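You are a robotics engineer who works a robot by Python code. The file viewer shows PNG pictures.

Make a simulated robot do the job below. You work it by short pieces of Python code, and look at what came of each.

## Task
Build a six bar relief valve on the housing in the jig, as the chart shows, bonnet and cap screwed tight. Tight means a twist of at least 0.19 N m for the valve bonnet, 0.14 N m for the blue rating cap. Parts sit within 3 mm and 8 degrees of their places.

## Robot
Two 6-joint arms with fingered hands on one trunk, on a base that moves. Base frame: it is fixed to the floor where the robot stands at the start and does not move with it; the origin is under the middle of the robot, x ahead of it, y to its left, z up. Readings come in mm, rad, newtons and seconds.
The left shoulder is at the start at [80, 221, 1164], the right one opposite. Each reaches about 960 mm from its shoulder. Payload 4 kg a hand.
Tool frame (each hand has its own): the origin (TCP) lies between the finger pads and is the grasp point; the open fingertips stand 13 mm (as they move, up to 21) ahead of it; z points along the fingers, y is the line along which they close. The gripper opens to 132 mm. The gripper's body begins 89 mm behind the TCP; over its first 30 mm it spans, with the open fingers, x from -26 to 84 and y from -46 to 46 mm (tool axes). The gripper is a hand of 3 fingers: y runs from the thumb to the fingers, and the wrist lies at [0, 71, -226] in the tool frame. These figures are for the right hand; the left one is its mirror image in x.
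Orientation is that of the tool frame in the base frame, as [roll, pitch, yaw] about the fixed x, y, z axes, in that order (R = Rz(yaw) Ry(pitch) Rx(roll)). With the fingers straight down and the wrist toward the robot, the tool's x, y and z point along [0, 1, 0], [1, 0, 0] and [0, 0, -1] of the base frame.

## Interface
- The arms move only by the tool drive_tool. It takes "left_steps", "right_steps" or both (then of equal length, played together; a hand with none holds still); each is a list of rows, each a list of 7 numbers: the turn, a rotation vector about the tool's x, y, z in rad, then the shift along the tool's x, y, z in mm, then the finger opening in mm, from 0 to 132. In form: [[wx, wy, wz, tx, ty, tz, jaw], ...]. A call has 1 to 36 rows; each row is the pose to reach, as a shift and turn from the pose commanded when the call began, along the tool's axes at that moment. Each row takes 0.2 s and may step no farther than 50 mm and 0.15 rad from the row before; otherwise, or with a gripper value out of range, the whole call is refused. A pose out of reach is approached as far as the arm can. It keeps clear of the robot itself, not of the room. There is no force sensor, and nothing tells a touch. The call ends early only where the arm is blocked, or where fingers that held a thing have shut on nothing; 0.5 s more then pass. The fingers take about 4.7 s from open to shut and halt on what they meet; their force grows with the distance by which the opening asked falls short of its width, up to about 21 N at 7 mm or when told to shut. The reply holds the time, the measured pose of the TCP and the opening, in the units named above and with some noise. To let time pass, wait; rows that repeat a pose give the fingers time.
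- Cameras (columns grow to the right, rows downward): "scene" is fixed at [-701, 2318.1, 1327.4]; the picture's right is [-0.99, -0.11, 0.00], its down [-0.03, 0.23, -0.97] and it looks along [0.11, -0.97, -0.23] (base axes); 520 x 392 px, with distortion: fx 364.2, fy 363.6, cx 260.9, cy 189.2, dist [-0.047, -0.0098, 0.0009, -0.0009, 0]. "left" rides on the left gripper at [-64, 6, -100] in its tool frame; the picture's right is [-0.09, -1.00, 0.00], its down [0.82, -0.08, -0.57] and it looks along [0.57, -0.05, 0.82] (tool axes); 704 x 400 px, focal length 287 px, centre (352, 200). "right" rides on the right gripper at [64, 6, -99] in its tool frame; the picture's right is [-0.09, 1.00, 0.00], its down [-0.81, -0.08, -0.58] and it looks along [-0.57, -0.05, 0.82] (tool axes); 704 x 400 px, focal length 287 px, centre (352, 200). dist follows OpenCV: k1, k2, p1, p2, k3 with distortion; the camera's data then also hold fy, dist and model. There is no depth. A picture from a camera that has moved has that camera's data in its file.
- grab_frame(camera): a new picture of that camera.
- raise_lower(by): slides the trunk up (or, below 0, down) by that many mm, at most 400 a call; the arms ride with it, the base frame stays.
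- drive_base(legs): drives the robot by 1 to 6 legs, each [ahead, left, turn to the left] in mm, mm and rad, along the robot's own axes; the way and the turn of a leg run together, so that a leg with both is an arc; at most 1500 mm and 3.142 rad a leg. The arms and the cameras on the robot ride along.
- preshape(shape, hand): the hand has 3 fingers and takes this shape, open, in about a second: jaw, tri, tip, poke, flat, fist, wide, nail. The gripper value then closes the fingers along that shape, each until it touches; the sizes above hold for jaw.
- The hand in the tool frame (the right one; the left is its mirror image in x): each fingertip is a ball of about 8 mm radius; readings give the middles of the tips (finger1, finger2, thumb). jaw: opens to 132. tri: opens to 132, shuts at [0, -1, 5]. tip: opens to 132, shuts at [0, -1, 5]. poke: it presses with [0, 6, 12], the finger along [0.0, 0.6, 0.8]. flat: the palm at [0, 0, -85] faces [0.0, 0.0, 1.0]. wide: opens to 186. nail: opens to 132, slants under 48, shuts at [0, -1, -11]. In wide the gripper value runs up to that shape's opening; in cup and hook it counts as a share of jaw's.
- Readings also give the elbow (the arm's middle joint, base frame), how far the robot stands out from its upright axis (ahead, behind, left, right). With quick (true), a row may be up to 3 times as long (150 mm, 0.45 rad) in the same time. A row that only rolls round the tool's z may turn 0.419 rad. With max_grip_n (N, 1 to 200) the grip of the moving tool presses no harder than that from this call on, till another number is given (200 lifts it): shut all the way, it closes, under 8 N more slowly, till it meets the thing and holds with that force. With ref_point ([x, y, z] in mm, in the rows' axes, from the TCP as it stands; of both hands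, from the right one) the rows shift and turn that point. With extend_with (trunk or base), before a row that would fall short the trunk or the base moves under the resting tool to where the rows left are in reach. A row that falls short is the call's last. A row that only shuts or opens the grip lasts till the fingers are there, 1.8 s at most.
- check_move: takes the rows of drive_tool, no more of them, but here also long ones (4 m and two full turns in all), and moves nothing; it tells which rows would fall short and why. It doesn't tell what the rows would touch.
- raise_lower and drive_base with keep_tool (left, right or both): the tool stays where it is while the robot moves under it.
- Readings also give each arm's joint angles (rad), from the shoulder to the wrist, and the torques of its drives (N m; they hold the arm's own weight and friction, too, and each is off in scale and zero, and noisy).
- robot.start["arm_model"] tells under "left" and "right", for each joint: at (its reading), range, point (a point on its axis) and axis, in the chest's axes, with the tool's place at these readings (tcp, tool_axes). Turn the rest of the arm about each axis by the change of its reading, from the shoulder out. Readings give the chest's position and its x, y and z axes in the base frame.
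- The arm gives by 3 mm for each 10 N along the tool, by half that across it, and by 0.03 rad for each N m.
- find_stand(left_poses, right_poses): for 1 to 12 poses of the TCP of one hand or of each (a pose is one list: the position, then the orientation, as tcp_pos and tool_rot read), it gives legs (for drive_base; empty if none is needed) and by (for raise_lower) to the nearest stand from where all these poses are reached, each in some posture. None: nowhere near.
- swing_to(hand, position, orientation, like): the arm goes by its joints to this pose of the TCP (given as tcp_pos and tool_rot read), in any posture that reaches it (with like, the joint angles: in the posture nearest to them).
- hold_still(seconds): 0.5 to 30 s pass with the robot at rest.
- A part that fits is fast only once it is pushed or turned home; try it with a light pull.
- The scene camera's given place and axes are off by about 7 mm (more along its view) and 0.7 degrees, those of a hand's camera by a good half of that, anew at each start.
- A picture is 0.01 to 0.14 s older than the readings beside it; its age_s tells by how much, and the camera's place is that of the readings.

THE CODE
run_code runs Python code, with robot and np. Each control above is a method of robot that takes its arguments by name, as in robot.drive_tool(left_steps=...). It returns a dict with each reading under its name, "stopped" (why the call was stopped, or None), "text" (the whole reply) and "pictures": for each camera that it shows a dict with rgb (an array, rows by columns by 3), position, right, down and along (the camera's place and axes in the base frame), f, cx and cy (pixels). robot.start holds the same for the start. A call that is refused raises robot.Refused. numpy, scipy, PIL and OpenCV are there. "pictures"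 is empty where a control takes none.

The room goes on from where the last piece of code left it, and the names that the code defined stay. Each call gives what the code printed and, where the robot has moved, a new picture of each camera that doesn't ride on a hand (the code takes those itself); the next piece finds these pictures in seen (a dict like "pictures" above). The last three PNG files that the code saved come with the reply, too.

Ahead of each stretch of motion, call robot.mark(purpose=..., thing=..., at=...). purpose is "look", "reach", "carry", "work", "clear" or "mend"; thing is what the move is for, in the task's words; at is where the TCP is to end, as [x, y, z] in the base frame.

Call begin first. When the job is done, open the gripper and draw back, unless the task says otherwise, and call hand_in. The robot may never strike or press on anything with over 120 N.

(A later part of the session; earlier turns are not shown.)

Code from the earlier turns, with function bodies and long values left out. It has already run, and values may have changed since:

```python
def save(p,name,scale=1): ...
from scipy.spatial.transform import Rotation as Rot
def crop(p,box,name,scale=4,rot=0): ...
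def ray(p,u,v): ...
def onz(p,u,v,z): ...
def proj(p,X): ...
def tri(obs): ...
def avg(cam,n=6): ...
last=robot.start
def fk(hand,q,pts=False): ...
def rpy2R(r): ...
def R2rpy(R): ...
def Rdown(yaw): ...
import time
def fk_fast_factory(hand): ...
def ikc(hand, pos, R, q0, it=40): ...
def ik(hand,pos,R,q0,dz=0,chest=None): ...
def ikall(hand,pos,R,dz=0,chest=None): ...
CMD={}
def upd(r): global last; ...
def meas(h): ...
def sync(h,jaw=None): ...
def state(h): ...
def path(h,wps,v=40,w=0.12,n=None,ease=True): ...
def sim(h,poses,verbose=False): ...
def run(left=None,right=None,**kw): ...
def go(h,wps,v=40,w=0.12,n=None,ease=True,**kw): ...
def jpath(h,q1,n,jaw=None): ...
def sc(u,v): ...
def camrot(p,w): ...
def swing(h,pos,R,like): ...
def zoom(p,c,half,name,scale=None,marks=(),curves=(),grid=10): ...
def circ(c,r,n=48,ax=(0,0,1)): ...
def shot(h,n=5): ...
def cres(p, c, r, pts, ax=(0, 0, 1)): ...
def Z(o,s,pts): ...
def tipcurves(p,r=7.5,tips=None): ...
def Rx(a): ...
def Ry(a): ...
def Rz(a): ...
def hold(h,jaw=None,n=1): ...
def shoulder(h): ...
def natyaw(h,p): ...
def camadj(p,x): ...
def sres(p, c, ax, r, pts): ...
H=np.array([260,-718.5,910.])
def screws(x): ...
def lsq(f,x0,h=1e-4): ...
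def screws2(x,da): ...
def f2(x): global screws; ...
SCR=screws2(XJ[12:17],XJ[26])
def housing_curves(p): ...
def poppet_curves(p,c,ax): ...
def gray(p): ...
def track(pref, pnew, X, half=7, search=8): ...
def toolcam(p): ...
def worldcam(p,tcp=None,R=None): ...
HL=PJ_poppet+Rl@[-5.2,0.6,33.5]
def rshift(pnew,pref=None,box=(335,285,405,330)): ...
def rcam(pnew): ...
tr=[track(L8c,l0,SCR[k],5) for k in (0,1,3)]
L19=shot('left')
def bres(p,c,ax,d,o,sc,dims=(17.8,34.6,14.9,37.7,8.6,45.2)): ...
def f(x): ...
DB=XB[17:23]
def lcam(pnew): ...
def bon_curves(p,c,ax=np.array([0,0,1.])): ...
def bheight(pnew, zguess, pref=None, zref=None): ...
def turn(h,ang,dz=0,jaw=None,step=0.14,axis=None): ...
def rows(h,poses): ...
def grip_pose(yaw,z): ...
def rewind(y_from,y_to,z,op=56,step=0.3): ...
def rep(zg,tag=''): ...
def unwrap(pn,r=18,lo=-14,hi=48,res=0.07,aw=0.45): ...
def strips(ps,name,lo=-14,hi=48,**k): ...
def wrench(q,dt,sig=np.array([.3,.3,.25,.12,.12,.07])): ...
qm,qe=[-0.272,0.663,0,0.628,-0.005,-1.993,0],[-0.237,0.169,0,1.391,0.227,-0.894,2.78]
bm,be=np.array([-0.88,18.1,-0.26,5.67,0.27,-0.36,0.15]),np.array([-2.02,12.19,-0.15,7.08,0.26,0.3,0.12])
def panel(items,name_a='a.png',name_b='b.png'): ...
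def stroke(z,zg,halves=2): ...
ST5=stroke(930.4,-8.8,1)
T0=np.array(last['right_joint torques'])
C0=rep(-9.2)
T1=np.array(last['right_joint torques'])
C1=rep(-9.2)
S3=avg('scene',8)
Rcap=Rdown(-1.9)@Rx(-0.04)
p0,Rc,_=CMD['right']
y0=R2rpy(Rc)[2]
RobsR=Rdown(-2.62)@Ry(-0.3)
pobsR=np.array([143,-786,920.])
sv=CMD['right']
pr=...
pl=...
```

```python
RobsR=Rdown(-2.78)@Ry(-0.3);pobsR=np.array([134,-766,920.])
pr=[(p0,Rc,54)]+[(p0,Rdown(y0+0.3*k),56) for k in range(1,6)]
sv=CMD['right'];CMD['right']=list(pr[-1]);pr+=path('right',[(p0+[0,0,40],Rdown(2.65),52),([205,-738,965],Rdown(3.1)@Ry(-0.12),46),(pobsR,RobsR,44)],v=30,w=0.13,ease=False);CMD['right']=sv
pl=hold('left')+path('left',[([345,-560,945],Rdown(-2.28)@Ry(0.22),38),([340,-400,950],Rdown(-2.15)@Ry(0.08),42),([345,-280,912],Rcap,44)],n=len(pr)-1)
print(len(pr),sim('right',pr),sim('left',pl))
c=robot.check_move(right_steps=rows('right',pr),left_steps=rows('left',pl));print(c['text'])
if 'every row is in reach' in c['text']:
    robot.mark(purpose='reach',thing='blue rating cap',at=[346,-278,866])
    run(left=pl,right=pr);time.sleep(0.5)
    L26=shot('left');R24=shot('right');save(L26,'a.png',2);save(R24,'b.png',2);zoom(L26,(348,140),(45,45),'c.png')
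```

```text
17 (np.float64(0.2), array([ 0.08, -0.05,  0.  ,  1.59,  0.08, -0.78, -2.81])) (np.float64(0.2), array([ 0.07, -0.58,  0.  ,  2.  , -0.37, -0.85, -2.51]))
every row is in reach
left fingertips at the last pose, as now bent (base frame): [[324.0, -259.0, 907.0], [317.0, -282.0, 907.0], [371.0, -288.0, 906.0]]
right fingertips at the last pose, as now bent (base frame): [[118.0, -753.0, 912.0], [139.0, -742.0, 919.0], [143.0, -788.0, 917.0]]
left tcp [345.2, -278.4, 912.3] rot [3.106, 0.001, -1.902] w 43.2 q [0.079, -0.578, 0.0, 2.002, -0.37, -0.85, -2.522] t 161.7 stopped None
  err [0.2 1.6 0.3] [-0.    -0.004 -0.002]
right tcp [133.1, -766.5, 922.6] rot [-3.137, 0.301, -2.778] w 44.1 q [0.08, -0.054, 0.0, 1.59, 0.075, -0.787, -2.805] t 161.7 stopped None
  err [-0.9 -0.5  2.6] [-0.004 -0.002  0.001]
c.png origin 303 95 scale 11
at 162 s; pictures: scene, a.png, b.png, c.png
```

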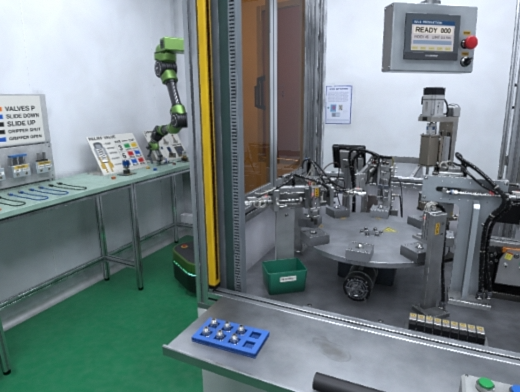

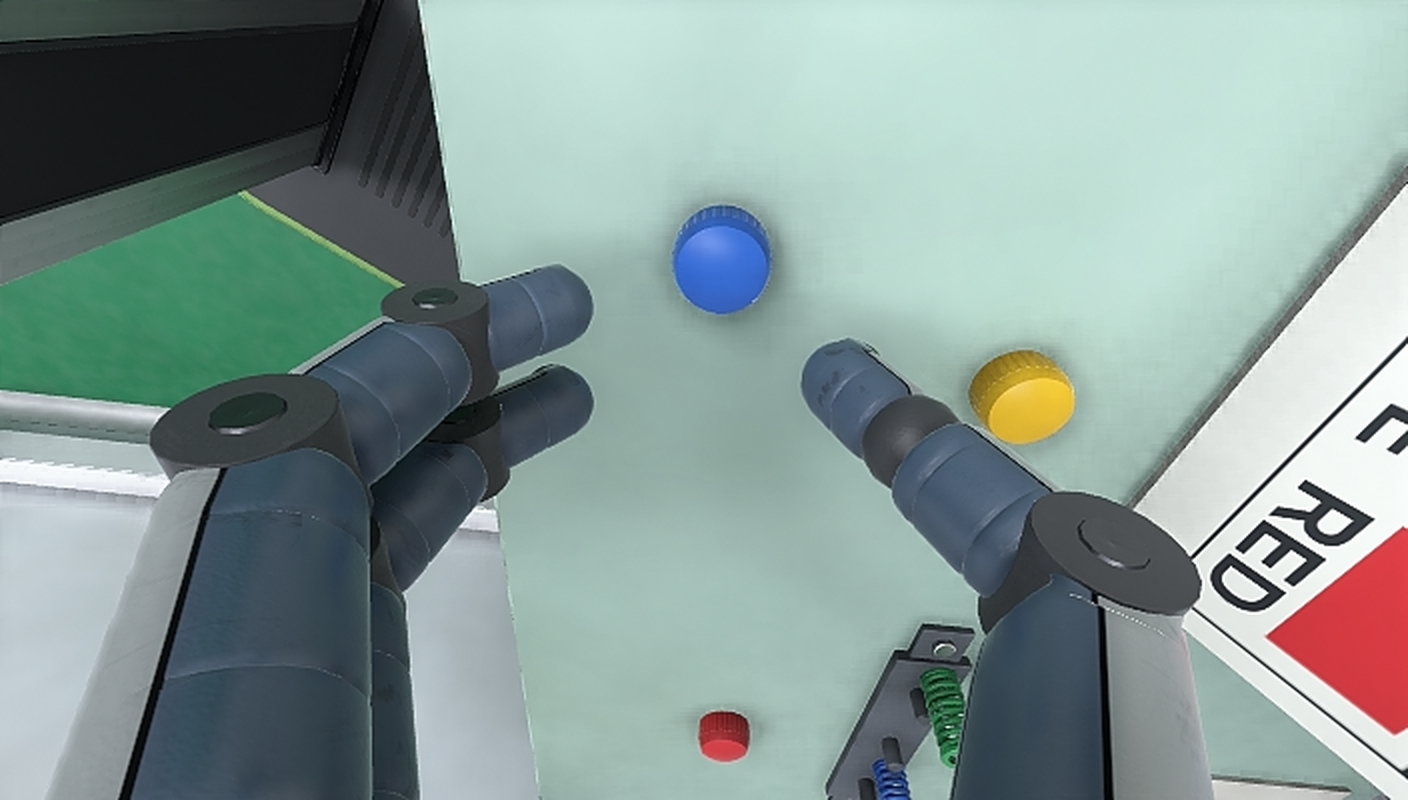

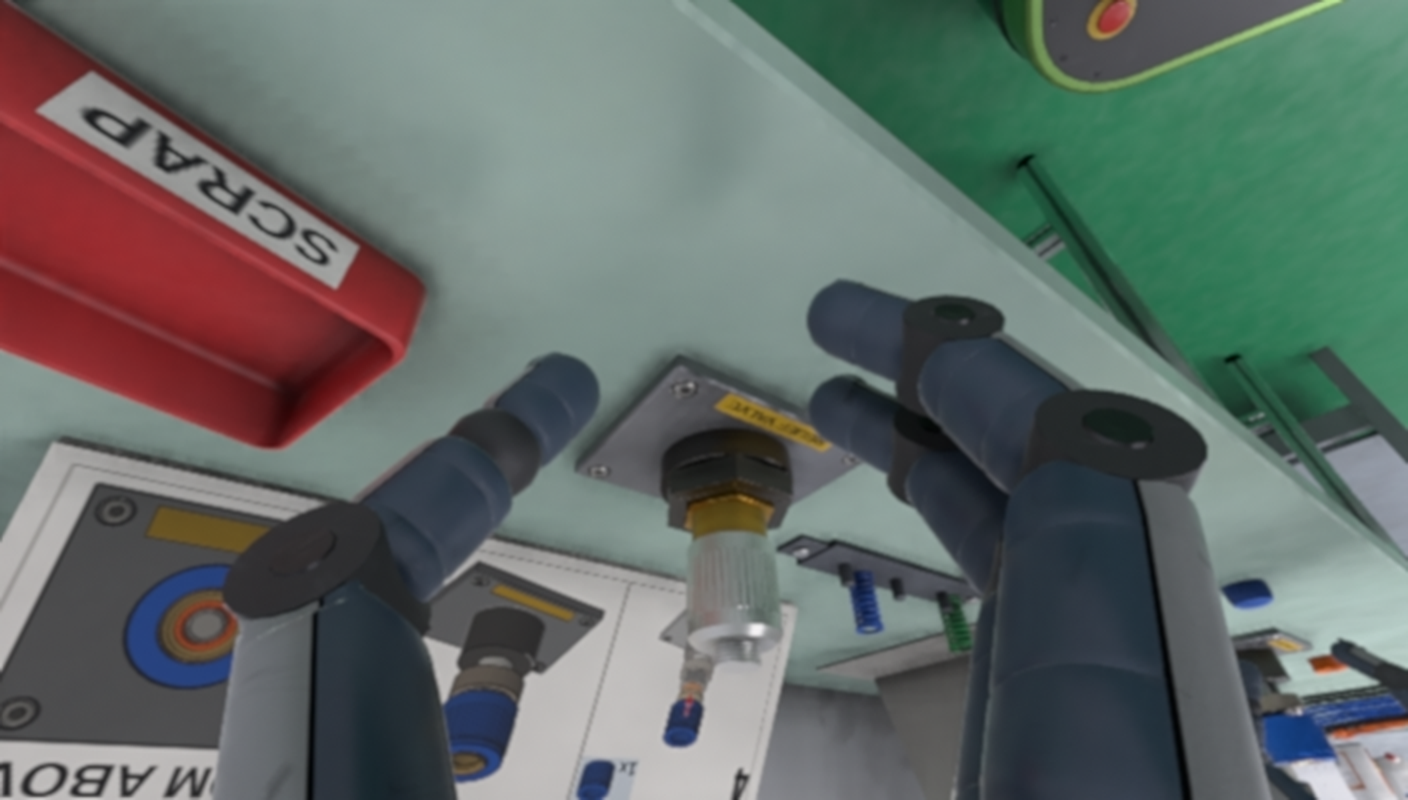

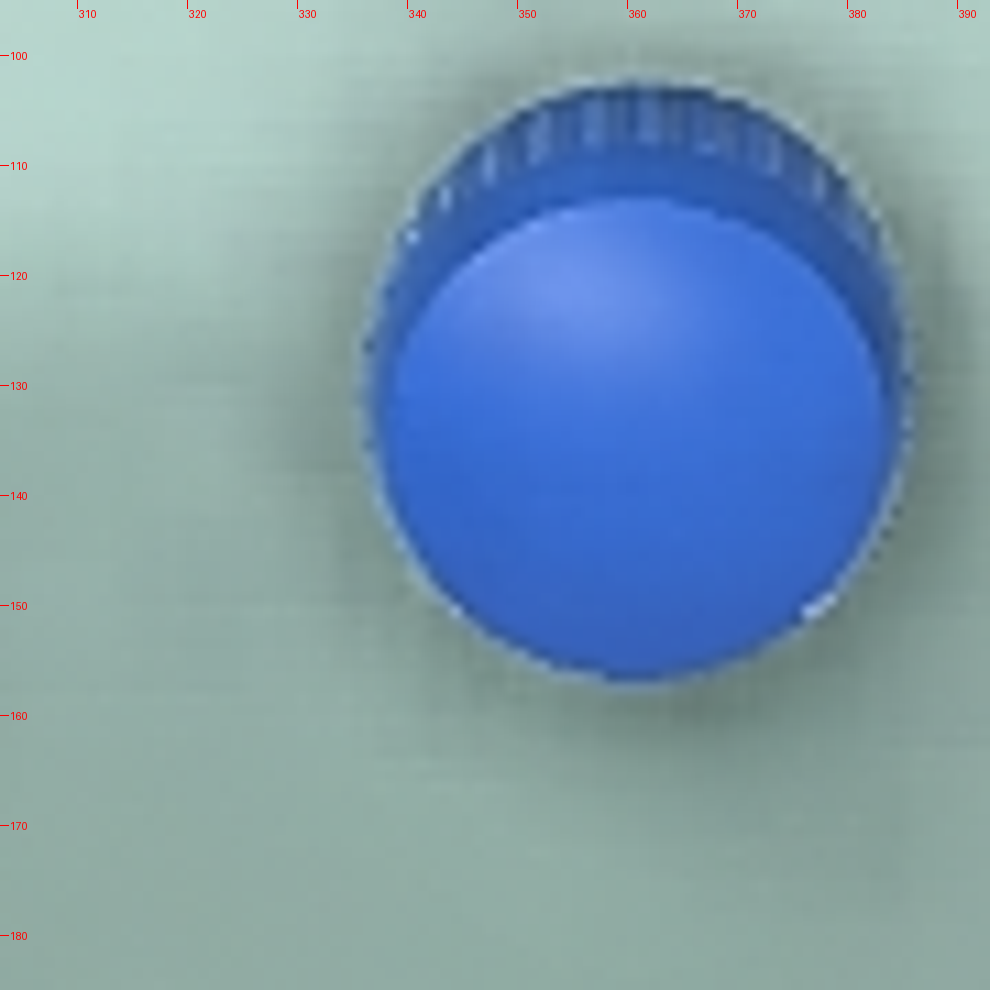

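```python
l=worldcam(L26,CMD['left'][0]);o=(303,95);ZT=851.5
def f(x):
    return np.concatenate([cres(l,[x[0],x[1],ZT+.3],x[2],Z(o,11,[(640,82),(500,125),(790,128)])),
      cres(l,[x[0],x[1],ZT+x[3]],x[4],Z(o,11,[(635,197),(390,420),(888,420),(635,683),(470,258),(810,265),(470,625),(800,622)])),
      cres(l,[x[0],x[1],ZT+11],x[2],Z(o,11,[(368,400),(906,400)]))])
s=lsq(f,np.array([350,-280,13.5,14,12.]));print(s.x,s.fun.round(1));capc=s.x[:2].copy()
zoom(L26,(362,367),20,'a.png');zoom(L19,(152,44),45,'b.png')
```

```text
[ 350.528 -276.123   13.265   15.198   12.218] [ 0.  -0.1  0.1  0.3 -0.5 -0.1  0.2  0.1 -0.1  0.2 -0.1  0.1 -0.1]
a.png origin 342 347 scale 25
b.png origin 107 -1 scale 11
at 162 s; pictures: a.png, b.png
```

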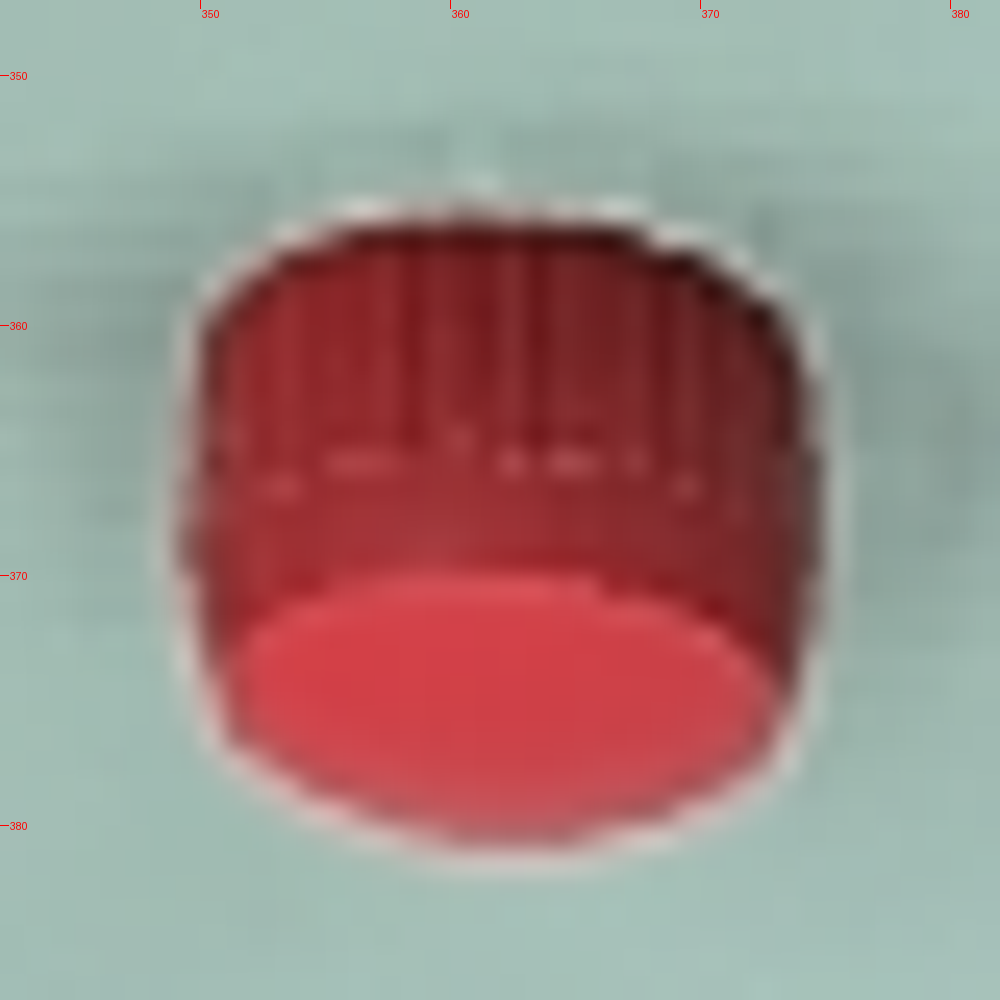

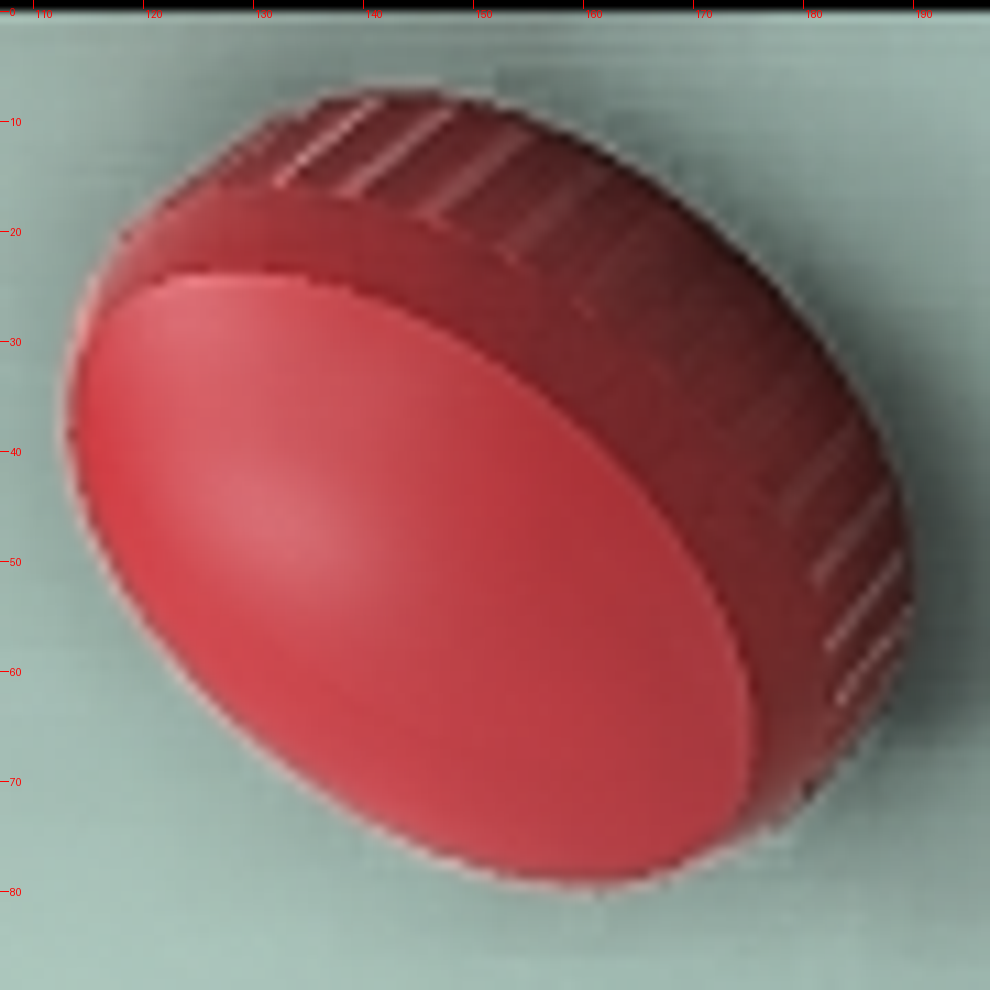

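```python
t=np.array([*capc,866.3])-Rcap@[0.5,1.5,0];t[2]=866.3
robot.mark(purpose='reach',thing='blue rating cap',at=t.tolist())
run(left=[(t+[0,0,32]+0.35*(CMD['left'][0]-t)*[1,1,0],Rcap,44),(t+[0,0,17],Rcap,40),(t+[0,0,6],Rcap,40),(t,Rcap,40)]);time.sleep(0.3)
L27=shot('left');l=toolcam(L27);print(L27['tips'],last['left_joint torques'])
ax=Rx(0.04)@[0,0,-1];cb=np.array([0.5,1.0,14.8])
zoom(L27,(348,170),(75,55),'b.png',scale=7,curves=[proj(l,circ(cb+ax*d,r,ax=ax)) for d,r in ((0.3,13.27),(15.2,12.2))])
```

```text
left tcp [354.5, -276.0, 866.5] rot [3.104, 0.001, -1.902] w 39.4 q [0.129, -0.529, 0.0, 1.834, -0.379, -0.723, -2.525] t 163.0 stopped None
  err [2.4 0.1 0.2] [ 0.    -0.003 -0.002]
[[-11.8  27.6   5. ]
 [ 12.4  27.8   4.7]
 [  0.  -29.2   4.3]] [1.03, -2.36, -1.69, 10.59, -0.15, 0.45, -0.03]
b.png origin 273 115 scale 7
at 163 s; pictures: scene, b.png
```

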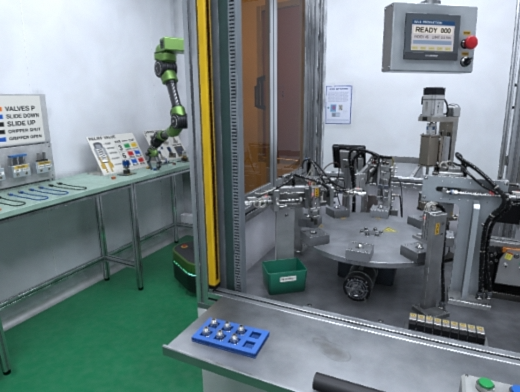

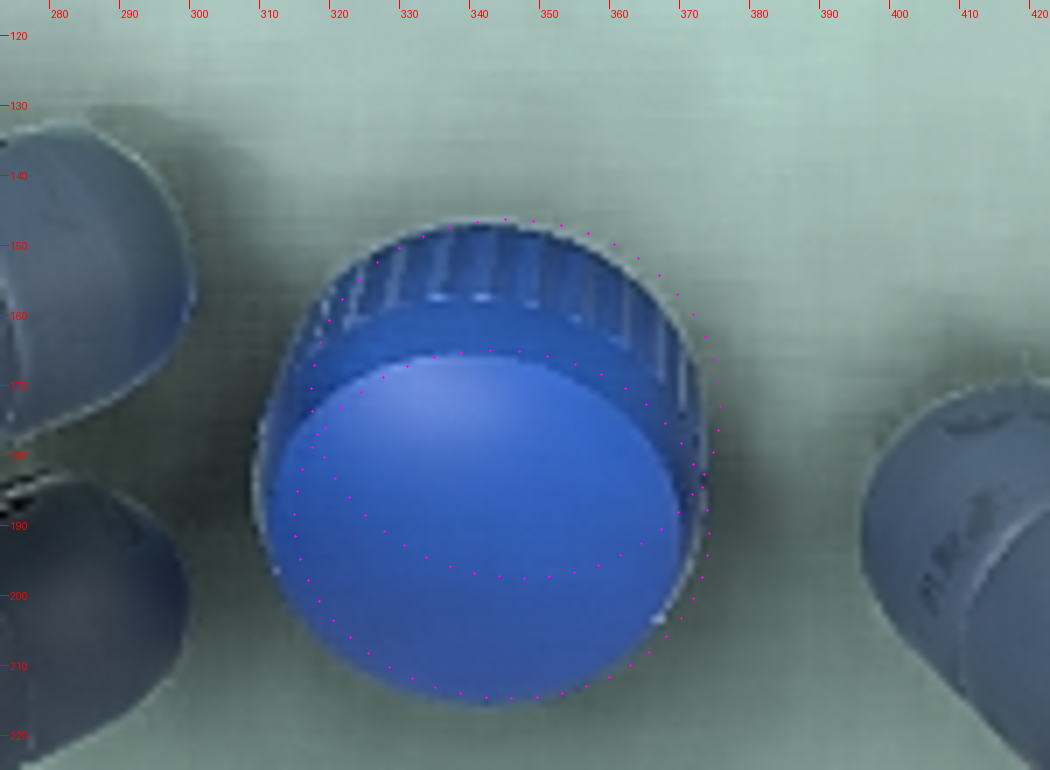

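```python
t2=t+Rdown(-1.9)@[0,1.2,0]
run(left=[(t2,Rcap,34),(t2,Rcap,0)],max_grip_n=12);time.sleep(0.4)
L28=shot('left');print(L28['tips']);zoom(L28,(348,170),(75,55),'a.png',scale=7,curves=[proj(l,circ(cb+ax*d,r,ax=ax)) for d,r in ((0.3,13.27),(15.2,12.2))])
if 15<last['left_gripper_width']<26:
    robot.mark(purpose='carry',thing='blue rating cap',at=[258,-720,958])
    run(left=[(t2+d,Rcap,0) for d in ([0,0,6],[0,0,18],[0,-6,38])]);time.sleep(0.3)
    L29=shot('left');print(L29['tips']);zoom(L29,(348,170),(75,55),'b.png',scale=7,curves=[proj(l,circ(cb+ax*d,r,ax=ax)) for d,r in ((0.3,13.27),(15.2,12.2))])
```

```text
left tcp [351.1, -274.8, 867.4] rot [3.104, 0.001, -1.902] w 19.4 q [0.124, -0.534, 0.0, 1.838, -0.384, -0.723, -2.517] t 165.0 stopped None
  err [0.1 0.9 1.1] [ 0.    -0.003 -0.002]
[[-11.9  15.9   4.4]
 [ 12.4  17.7   5.4]
 [ -0.5 -17.5   4.4]]
a.png origin 273 115 scale 7
left tcp [351.0, -280.6, 904.0] rot [3.105, 0.002, -1.902] w 20.0 q [0.098, -0.557, 0.0, 1.963, -0.365, -0.827, -2.534] t 166.3 stopped None
  err [ 0.   1.1 -0.3] [ 0.001 -0.004 -0.002]
[[-11.9  15.9   4.4]
 [ 12.4  17.7   5.4]
 [  0.5 -16.5   2.7]]
b.png origin 273 115 scale 7
at 166 s; pictures: scene, a.png, b.png
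```

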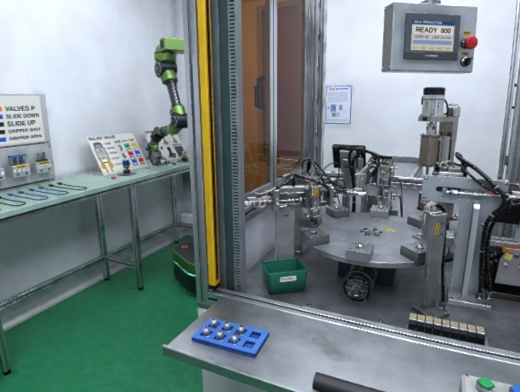

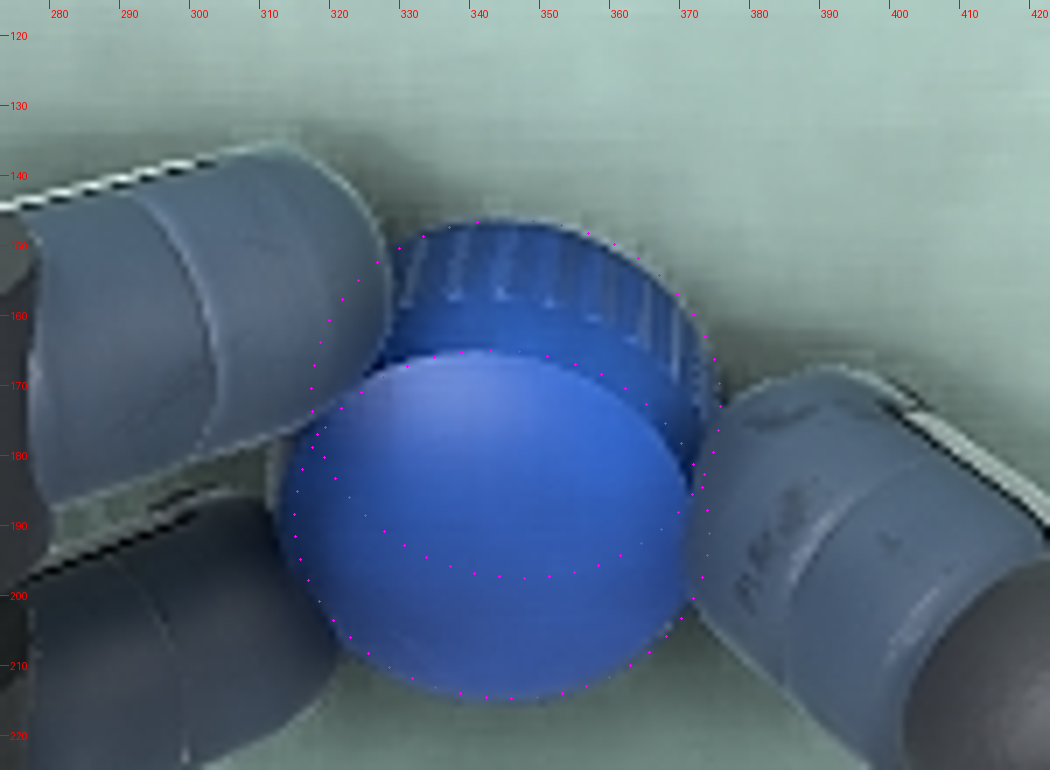

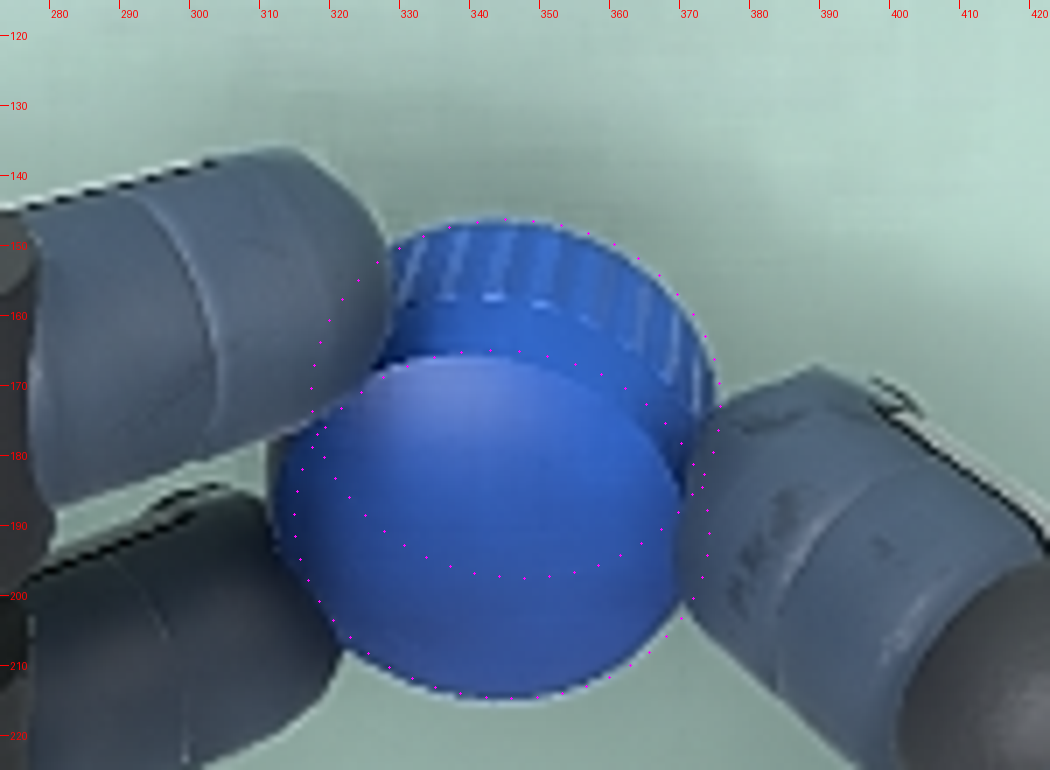

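```python
cb=np.array([0.5,1.7,14.8])
Rk=Rdown(-1.95)@Rx(-0.05);tgt=np.array([HL[0],HL[1],956])-Rk@cb
pl=path('left',[([340,-340,945],Rdown(-1.95)@Rx(-.04),0),([275,-650,978],Rk,0),(tgt,Rk,0)],v=40);print(tgt,sim('left',pl))
c=robot.check_move(left_steps=rows('left',pl));print(c['text'])
print(robot.check_move(left_steps=rows('left',pl+[(tgt-[0,0,15],Rk,0),(tgt-[0,0,15],Rz(-0.85)@Rk,0)]))['text'])
if 'every row is in reach' in c['text']:
    robot.mark(purpose='carry',thing='blue rating cap',at=(tgt-[0,0,13]).tolist())
    run(left=pl);time.sleep(0.5)
    L30=shot('left');R25=shot('right');print(L30['tips'],last['left_joint torques'])
    zoom(L30,(348,155),(70,70),'a.png',scale=7);zoom(R25,(368,325),(45,45),'b.png',scale=11);save(L30,'c.png',2)
```

```text
[ 259.162 -719.734  970.697] (np.float64(0.0), array([-0.65,  0.5 ,  0.  ,  1.02, -0.61, -1.27, -1.9 ]))
every row is in reach
left fingertips at the last pose, as now bent (base frame): [[249.0, -701.0, 966.0], [238.0, -723.0, 966.0], [275.0, -725.0, 966.0]]
every row is in reach
left fingertips at the last pose, as now bent (base frame): [[265.0, -699.0, 951.0], [242.0, -705.0, 951.0], [265.0, -734.0, 951.0]]
left tcp [259.4, -720.8, 969.8] rot [3.097, 0.001, -1.951] w 20.2 q [-0.649, 0.496, 0.0, 1.035, -0.616, -1.278, -1.899] t 169.5 stopped None
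  err [ 0.2 -1.1 -0.9] [-0.001 -0.005 -0.001]
[[-11.9  15.9   4.4]
 [ 12.4  17.7   5.4]
 [  0.5 -16.5   2.7]] [0.81, 17.66, -1.83, 10.74, -0.38, 0.11, -0.06]
a.png origin 278 85 scale 7
b.png origin 323 280 scale 11
at 170 s; pictures: scene, a.png, b.png, c.png
```

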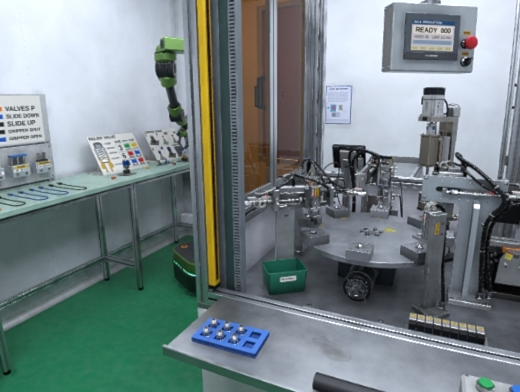

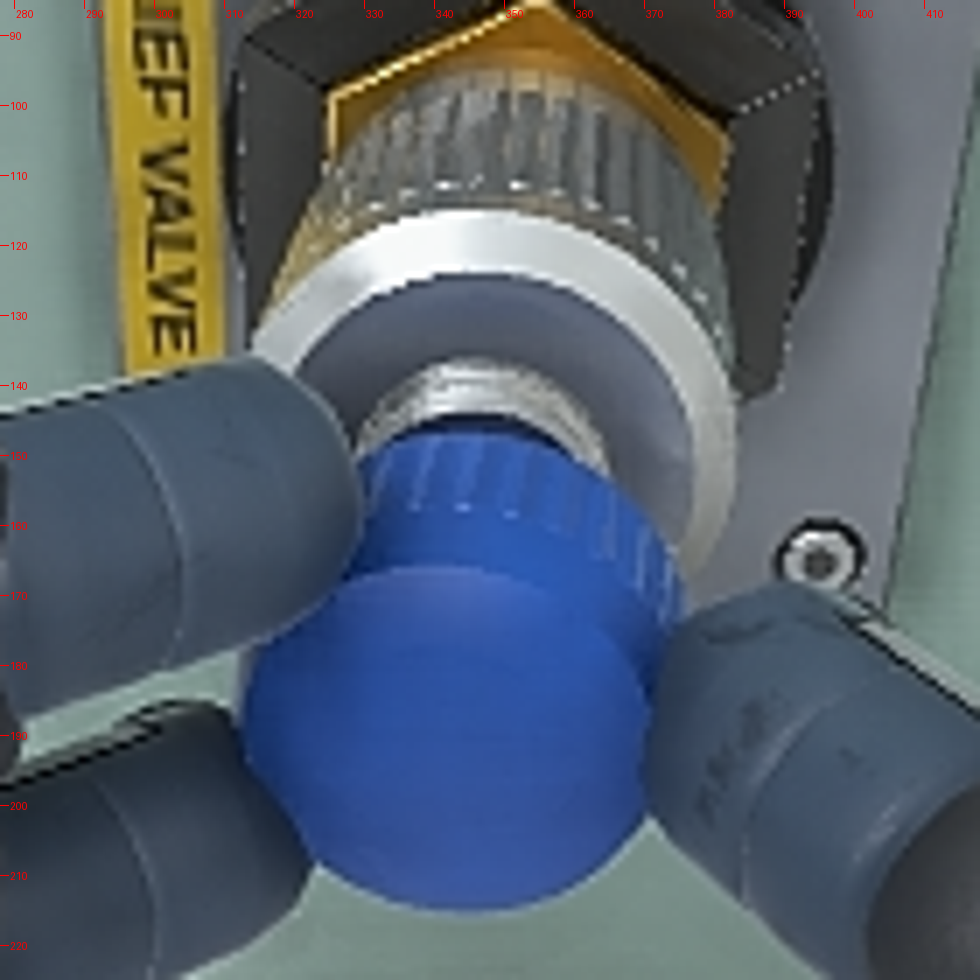

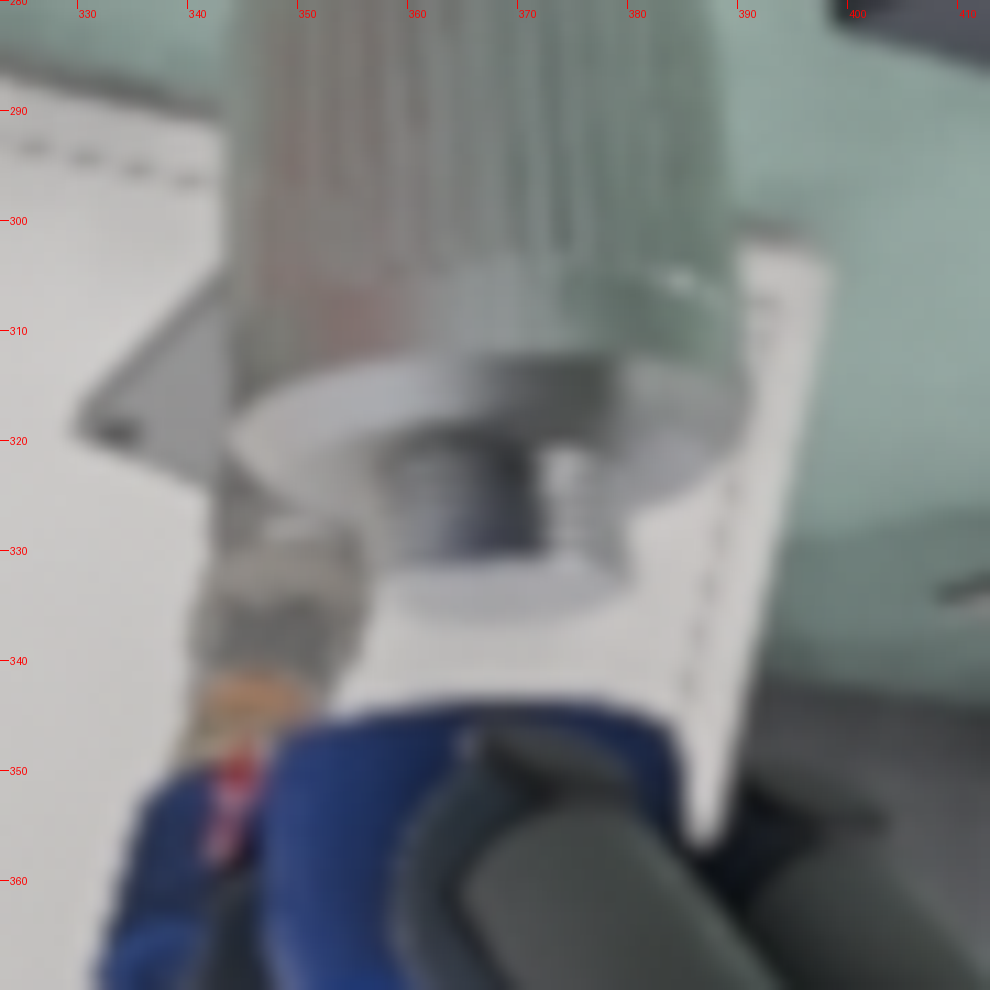

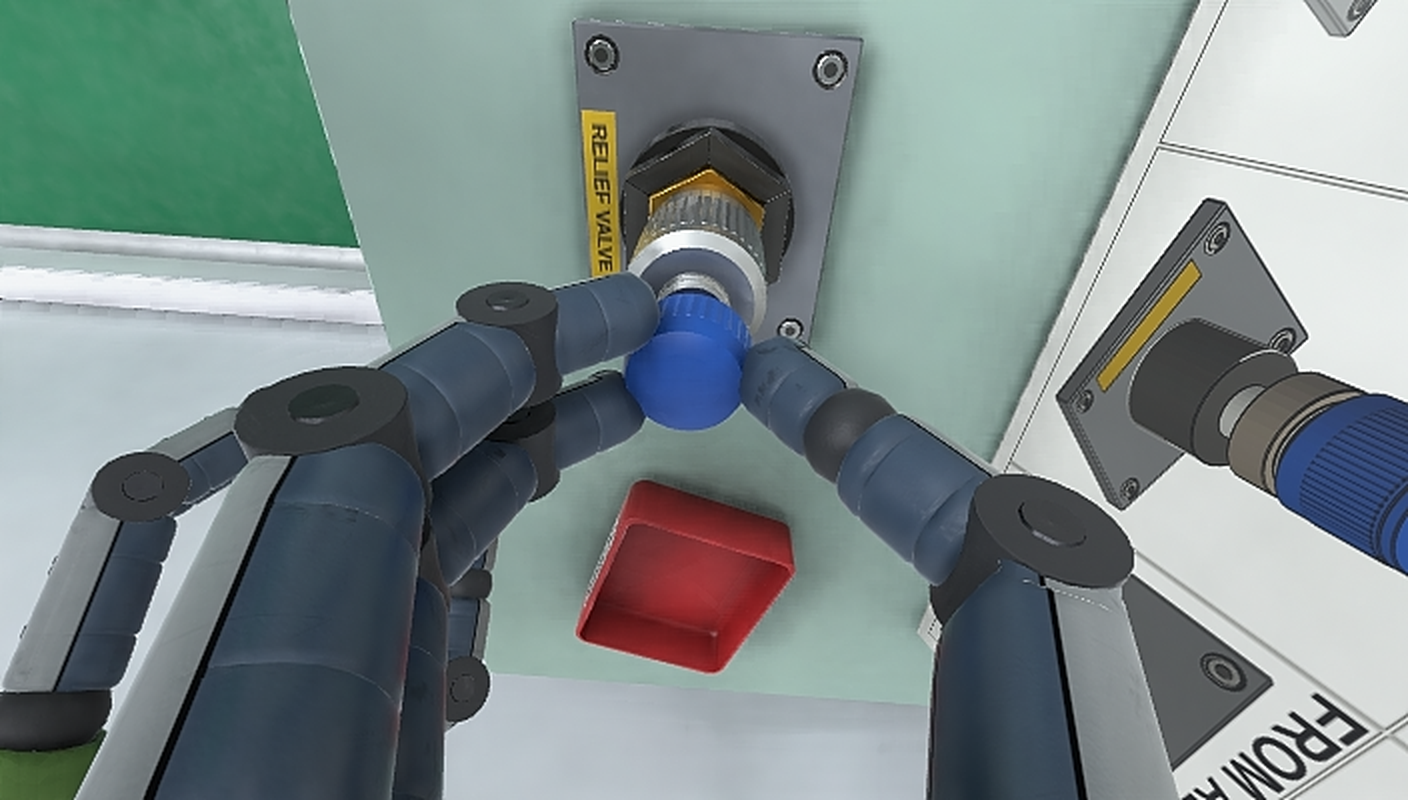

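```python
oa,ob=(278,85),(323,280)
B_L=dict(body=[(490,208),(300,278),(660,278),(738,440),(700,575),(252,340)],sh=[(480,272),(340,325),(620,327),(693,450),(297,378)],stub=[(475,413),(400,432),(550,432)])
B_R=dict(side=[(228,60),(226,200),(716,60),(730,180)],body=[(480,354),(330,374),(650,357)],stub=[(470,563),(510,628),(635,580),(384,590)])
def capres(p,c,ax,d,o,sc):
    g={'bot':(0.3,13.27),'top':(15.2,12.2)}
    return np.concatenate([sres(p,c,ax,13.27,Z(o,sc,v)) if k=='side' else cres(p,c+g[k][0]*ax,g[k][1],Z(o,sc,v),ax) for k,v in d.items()])
C_L=dict(bot=[(470,430),(380,450),(580,462),(660,540),(682,600)],top=[(430,565),(340,585),(560,600),(650,725),(465,912),(320,862),(610,860),(250,720)])
C_R=dict(bot=[(520,696),(370,709),(620,703)],side=[(262,800),(262,870),(686,770)])
def f(x):
    l=camadj(L30,x[:6]);r=camadj(R25,x[6:12]);b=H+x[12:15];ba=np.array([x[15],x[16],1]);c=H+x[17:20];ca=np.array([x[20],x[21],1]);ca/=np.linalg.norm(ca)
    o=[proj(l,SCR[1])-[300.8,27.2],proj(l,SCR[0])-[415,35],proj(l,SCR[3])-Z(oa,7,(820,563)),(proj(r,SCR[3])-[299.7,235.3])/3,(proj(r,SCR[2])-[342.5,195])/3,
       bres(l,b,ba,B_L,oa,7,DB),bres(r,b,ba,B_R,ob,11,DB),capres(l,c,ca,C_L,oa,7),capres(r,c,ca,C_R,ob,11)]
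    return np.concatenate([x[:3]/3,x[3:6]/.004,x[6:9]/3,x[9:12]/.004,x[12:14]/.7,[(x[14]+9.3)/.4],x[15:17]/.015,np.concatenate(o)/.4])
s=lsq(f,np.r_[np.zeros(12),0,0,-9.3,0,0,0,0,46,0,0]);print(s.x,s.sd,s.fun.round(1),sep='\n')
XC=s.x.copy();L30c=camadj(L30,XC[:6]);R25c=camadj(R25,XC[6:12]);BA=np.array([XC[15],XC[16],1]);STUB=H+XC[12:15]+DB[5]*BA
print('cap - stub top',H+XC[17:20]-STUB,'tilt',XC[20:22]-XC[15:17],STUB-H)
```

```text
[ 3.792 -0.255 -1.308  0.001 -0.     0.001 -0.274 -0.752 -1.222 -0.001 -0.001 -0.001  0.063 -0.228 -9.395 -0.006 -0.001 -0.137 -2.737 45.012 -0.056  0.008]
[0.749 0.664 0.47  0.003 0.003 0.002 1.079 0.933 0.929 0.003 0.004 0.004 0.393 0.344 0.328 0.008 0.006 0.384 0.351 0.371 0.011 0.01 ]
[ 1.3 -0.1 -0.4  0.2 -0.   0.3 -0.1 -0.3 -0.4 -0.3 -0.2 -0.2  0.1 -0.3 -0.2 -0.4 -0.1  0.2  0.6  0.4 -0.7 -0.4 -0.1 -0.6 -0.   0.  -0.8  1.5  1.7  1.   0.8
  1.7  2.7  0.1 -1.9 -1.5 -1.  -2.2 -1.3 -0.6  0.5 -0.6  0.  -0.5 -0.2 -1.1 -0.7  0.2  1.3 -0.3  2.5 -0.1  1.2  0.4  0.1 -0.3 -0.2  0.1  0.1 -0.1 -1.6 -0.1
 -0.1 -0.2 -1.6 -0.6 -0.2 -0.3  1.2  1.7  0.8]
cap - stub top [ 0.091 -2.453  8.776] tilt [-0.049  0.01 ] [-0.228 -0.285 36.236]
at 170 s; pictures: none, as the robot has not moved
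```

```python
def cap_curves(p,c,ax=np.array([0,0,1.])): return [proj(p,circ(c+z*ax,r,ax=ax)) for z,r in ((.3,13.27),(15.2,12.2))]
def rcam2(pnew):
    d=rshift(pnew,R25,(290,200,395,245));q=dict(R25c);q['cx']=q['cx']+d[0];q['cy']=q['cy']+d[1];q['rgb']=pnew['rgb'];print('shift',d);return q
p0,Rc,_=CMD['left'];piv=p0+Rc@cb
Rn=Rot.from_rotvec([0.007,0.032,0]).as_matrix()@Rc
tgt=piv+[-0.1,2.45,-6.3]-Rn@cb
go('left',[(tgt,Rn,0)],n=2,ease=False);time.sleep(0.5)
L31=shot('left');R26=shot('right');print(L31['tips'],last['left_joint torques']);TL0=np.array(last['left_joint torques'])
zoom(L31,(348,155),(70,70),'a.png',scale=7);zoom(R26,(368,325),(45,45),'b.png',scale=11,curves=cap_curves(rcam2(R26),STUB+[0,0,2.5]))
```

```text
left tcp [260.3, -717.5, 964.2] rot [3.063, -0.003, -1.953] w 20.2 q [-0.634, 0.494, 0.0, 1.026, -0.578, -1.267, -1.913] t 171.2 stopped None
  err [ 0.8 -0.1 -0.1] [ 0.001 -0.004 -0.003]
[[-11.9  15.9   4.4]
 [ 12.4  17.7   5.4]
 [  0.5 -16.5   2.7]] [0.63, 16.64, -1.83, 11.46, -0.31, -0.13, -0.1]
a.png origin 278 85 scale 7
shift [0.5  0.25]
b.png origin 323 280 scale 11
at 171 s; pictures: scene, a.png, b.png
```

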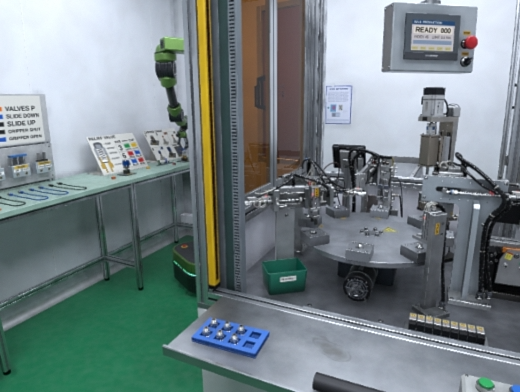

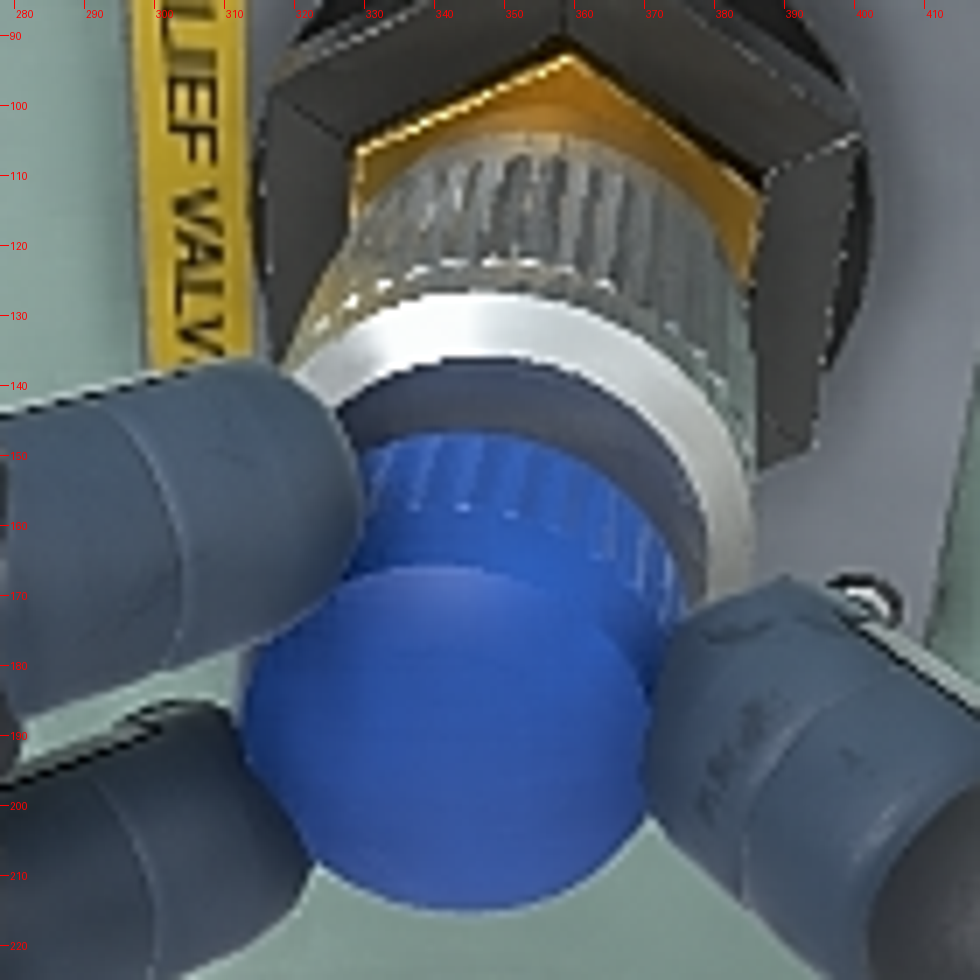

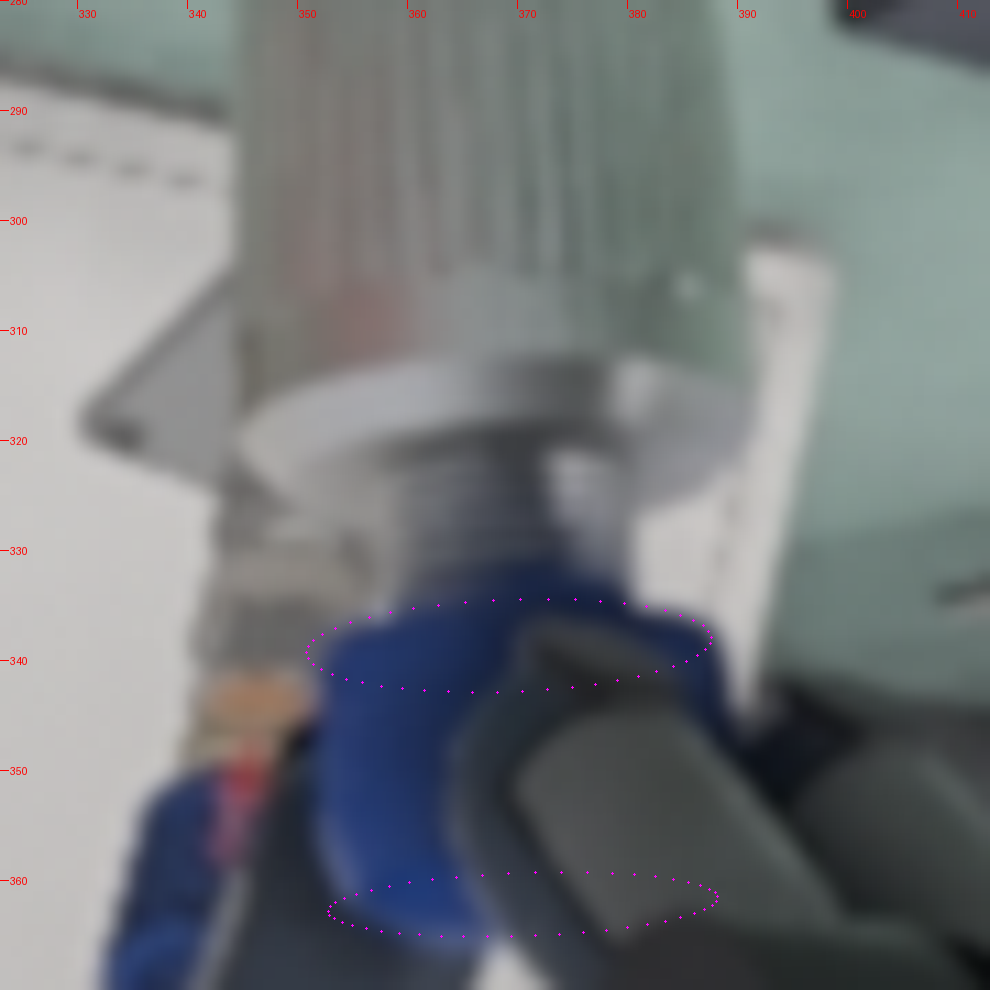

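```python
B_L2=dict(body=[(485,292),(320,340),(650,348),(753,540),(720,428)],sh=[(485,357),(360,390),(620,404),(708,570),(680,470)])
C_R2=dict(side=[(320,680),(312,760),(724,670)],bot=[(360,627),(680,612)])
rc=rcam2(R26)
def f(x):
    l=camadj(L31,x[:6]);b=H+XC[12:15];c=H+x[6:9];ca=np.array([x[9],x[10],1]);ca/=np.linalg.norm(ca)
    o=[bres(l,b,BA,B_L2,oa,7,DB),capres(l,c,ca,C_L,oa,7),capres(rc,c,ca,C_R2,ob,11)]+[proj(l,SCR[k])-t[0] for k,t in zip((0,1),tr)]
    return np.concatenate([x[:3]/3,x[3:6]/.004,np.concatenate(o)/.4])
tr=[track(L30c,camadj(L31,XC[:6]),SCR[k],5) for k in (0,1)];print(tr)
s=lsq(f,np.r_[np.zeros(6),0,0,39,0,0]);print(s.x,s.sd,s.fun.round(1),sep='\n');print(H+s.x[6:9]-STUB)
```

```text
shift [0.5  0.25]
[(array([422.526,  41.961]), 0.897400975227356), (array([305.819,  33.756]), 0.8071024417877197)]
[ 4.823 -0.082 -0.449  0.001  0.004  0.002  0.505  0.595 38.758 -0.022 -0.003]
[0.401 0.4   0.345 0.002 0.002 0.003 0.164 0.142 0.181 0.011 0.009]
[ 1.6 -0.  -0.1  0.4  0.9  0.6  0.4  2.2  0.1  1.6 -0.2 -0.5 -0.8 -0.8  0.2 -0.8  1.   0.1 -0.1 -0.4 -0.2  0.1 -0.   0.1 -1.4  0.2  0.   0.1 -1.8 -0.7  1.5
  0.3 -0.6  0.  -0.5 -0.1 -0.2 -0.1]
[0.734 0.88  2.522]
at 171 s; pictures: none, as the robot has not moved
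```

```python
p0,Rc,_=CMD['left']
run(left=[(p0+[-0.75,-0.8,-z],Rc,0) for z in (0.7,2.5,4.5,6.6)]);time.sleep(0.4)
L32=shot('left');R27=shot('right');print(L32['tips'],np.array(last['left_joint torques'])-TL0)
zoom(L32,(348,155),(70,70),'a.png',scale=7);zoom(R27,(368,325),(45,45),'b.png',scale=11,curves=cap_curves(rcam2(R27),STUB+[0,0,-2.6]))
```

```text
left tcp [259.8, -718.1, 958.8] rot [3.065, -0.003, -1.953] w 20.2 q [-0.635, 0.499, 0.0, 1.0, -0.583, -1.251, -1.901] t 172.3 stopped None
  err [1.  0.1 1.1] [ 0.    -0.006 -0.003]
[[-11.9  15.1   3.9]
 [ 12.8  17.5   3.5]
 [  0.5 -16.5   2.7]] [-0.15 -0.69  0.21 -2.38  0.44  0.34  0.25]
a.png origin 278 85 scale 7
shift [0.375 0.   ]
b.png origin 323 280 scale 11
at 172 s; pictures: scene, a.png, b.png
```

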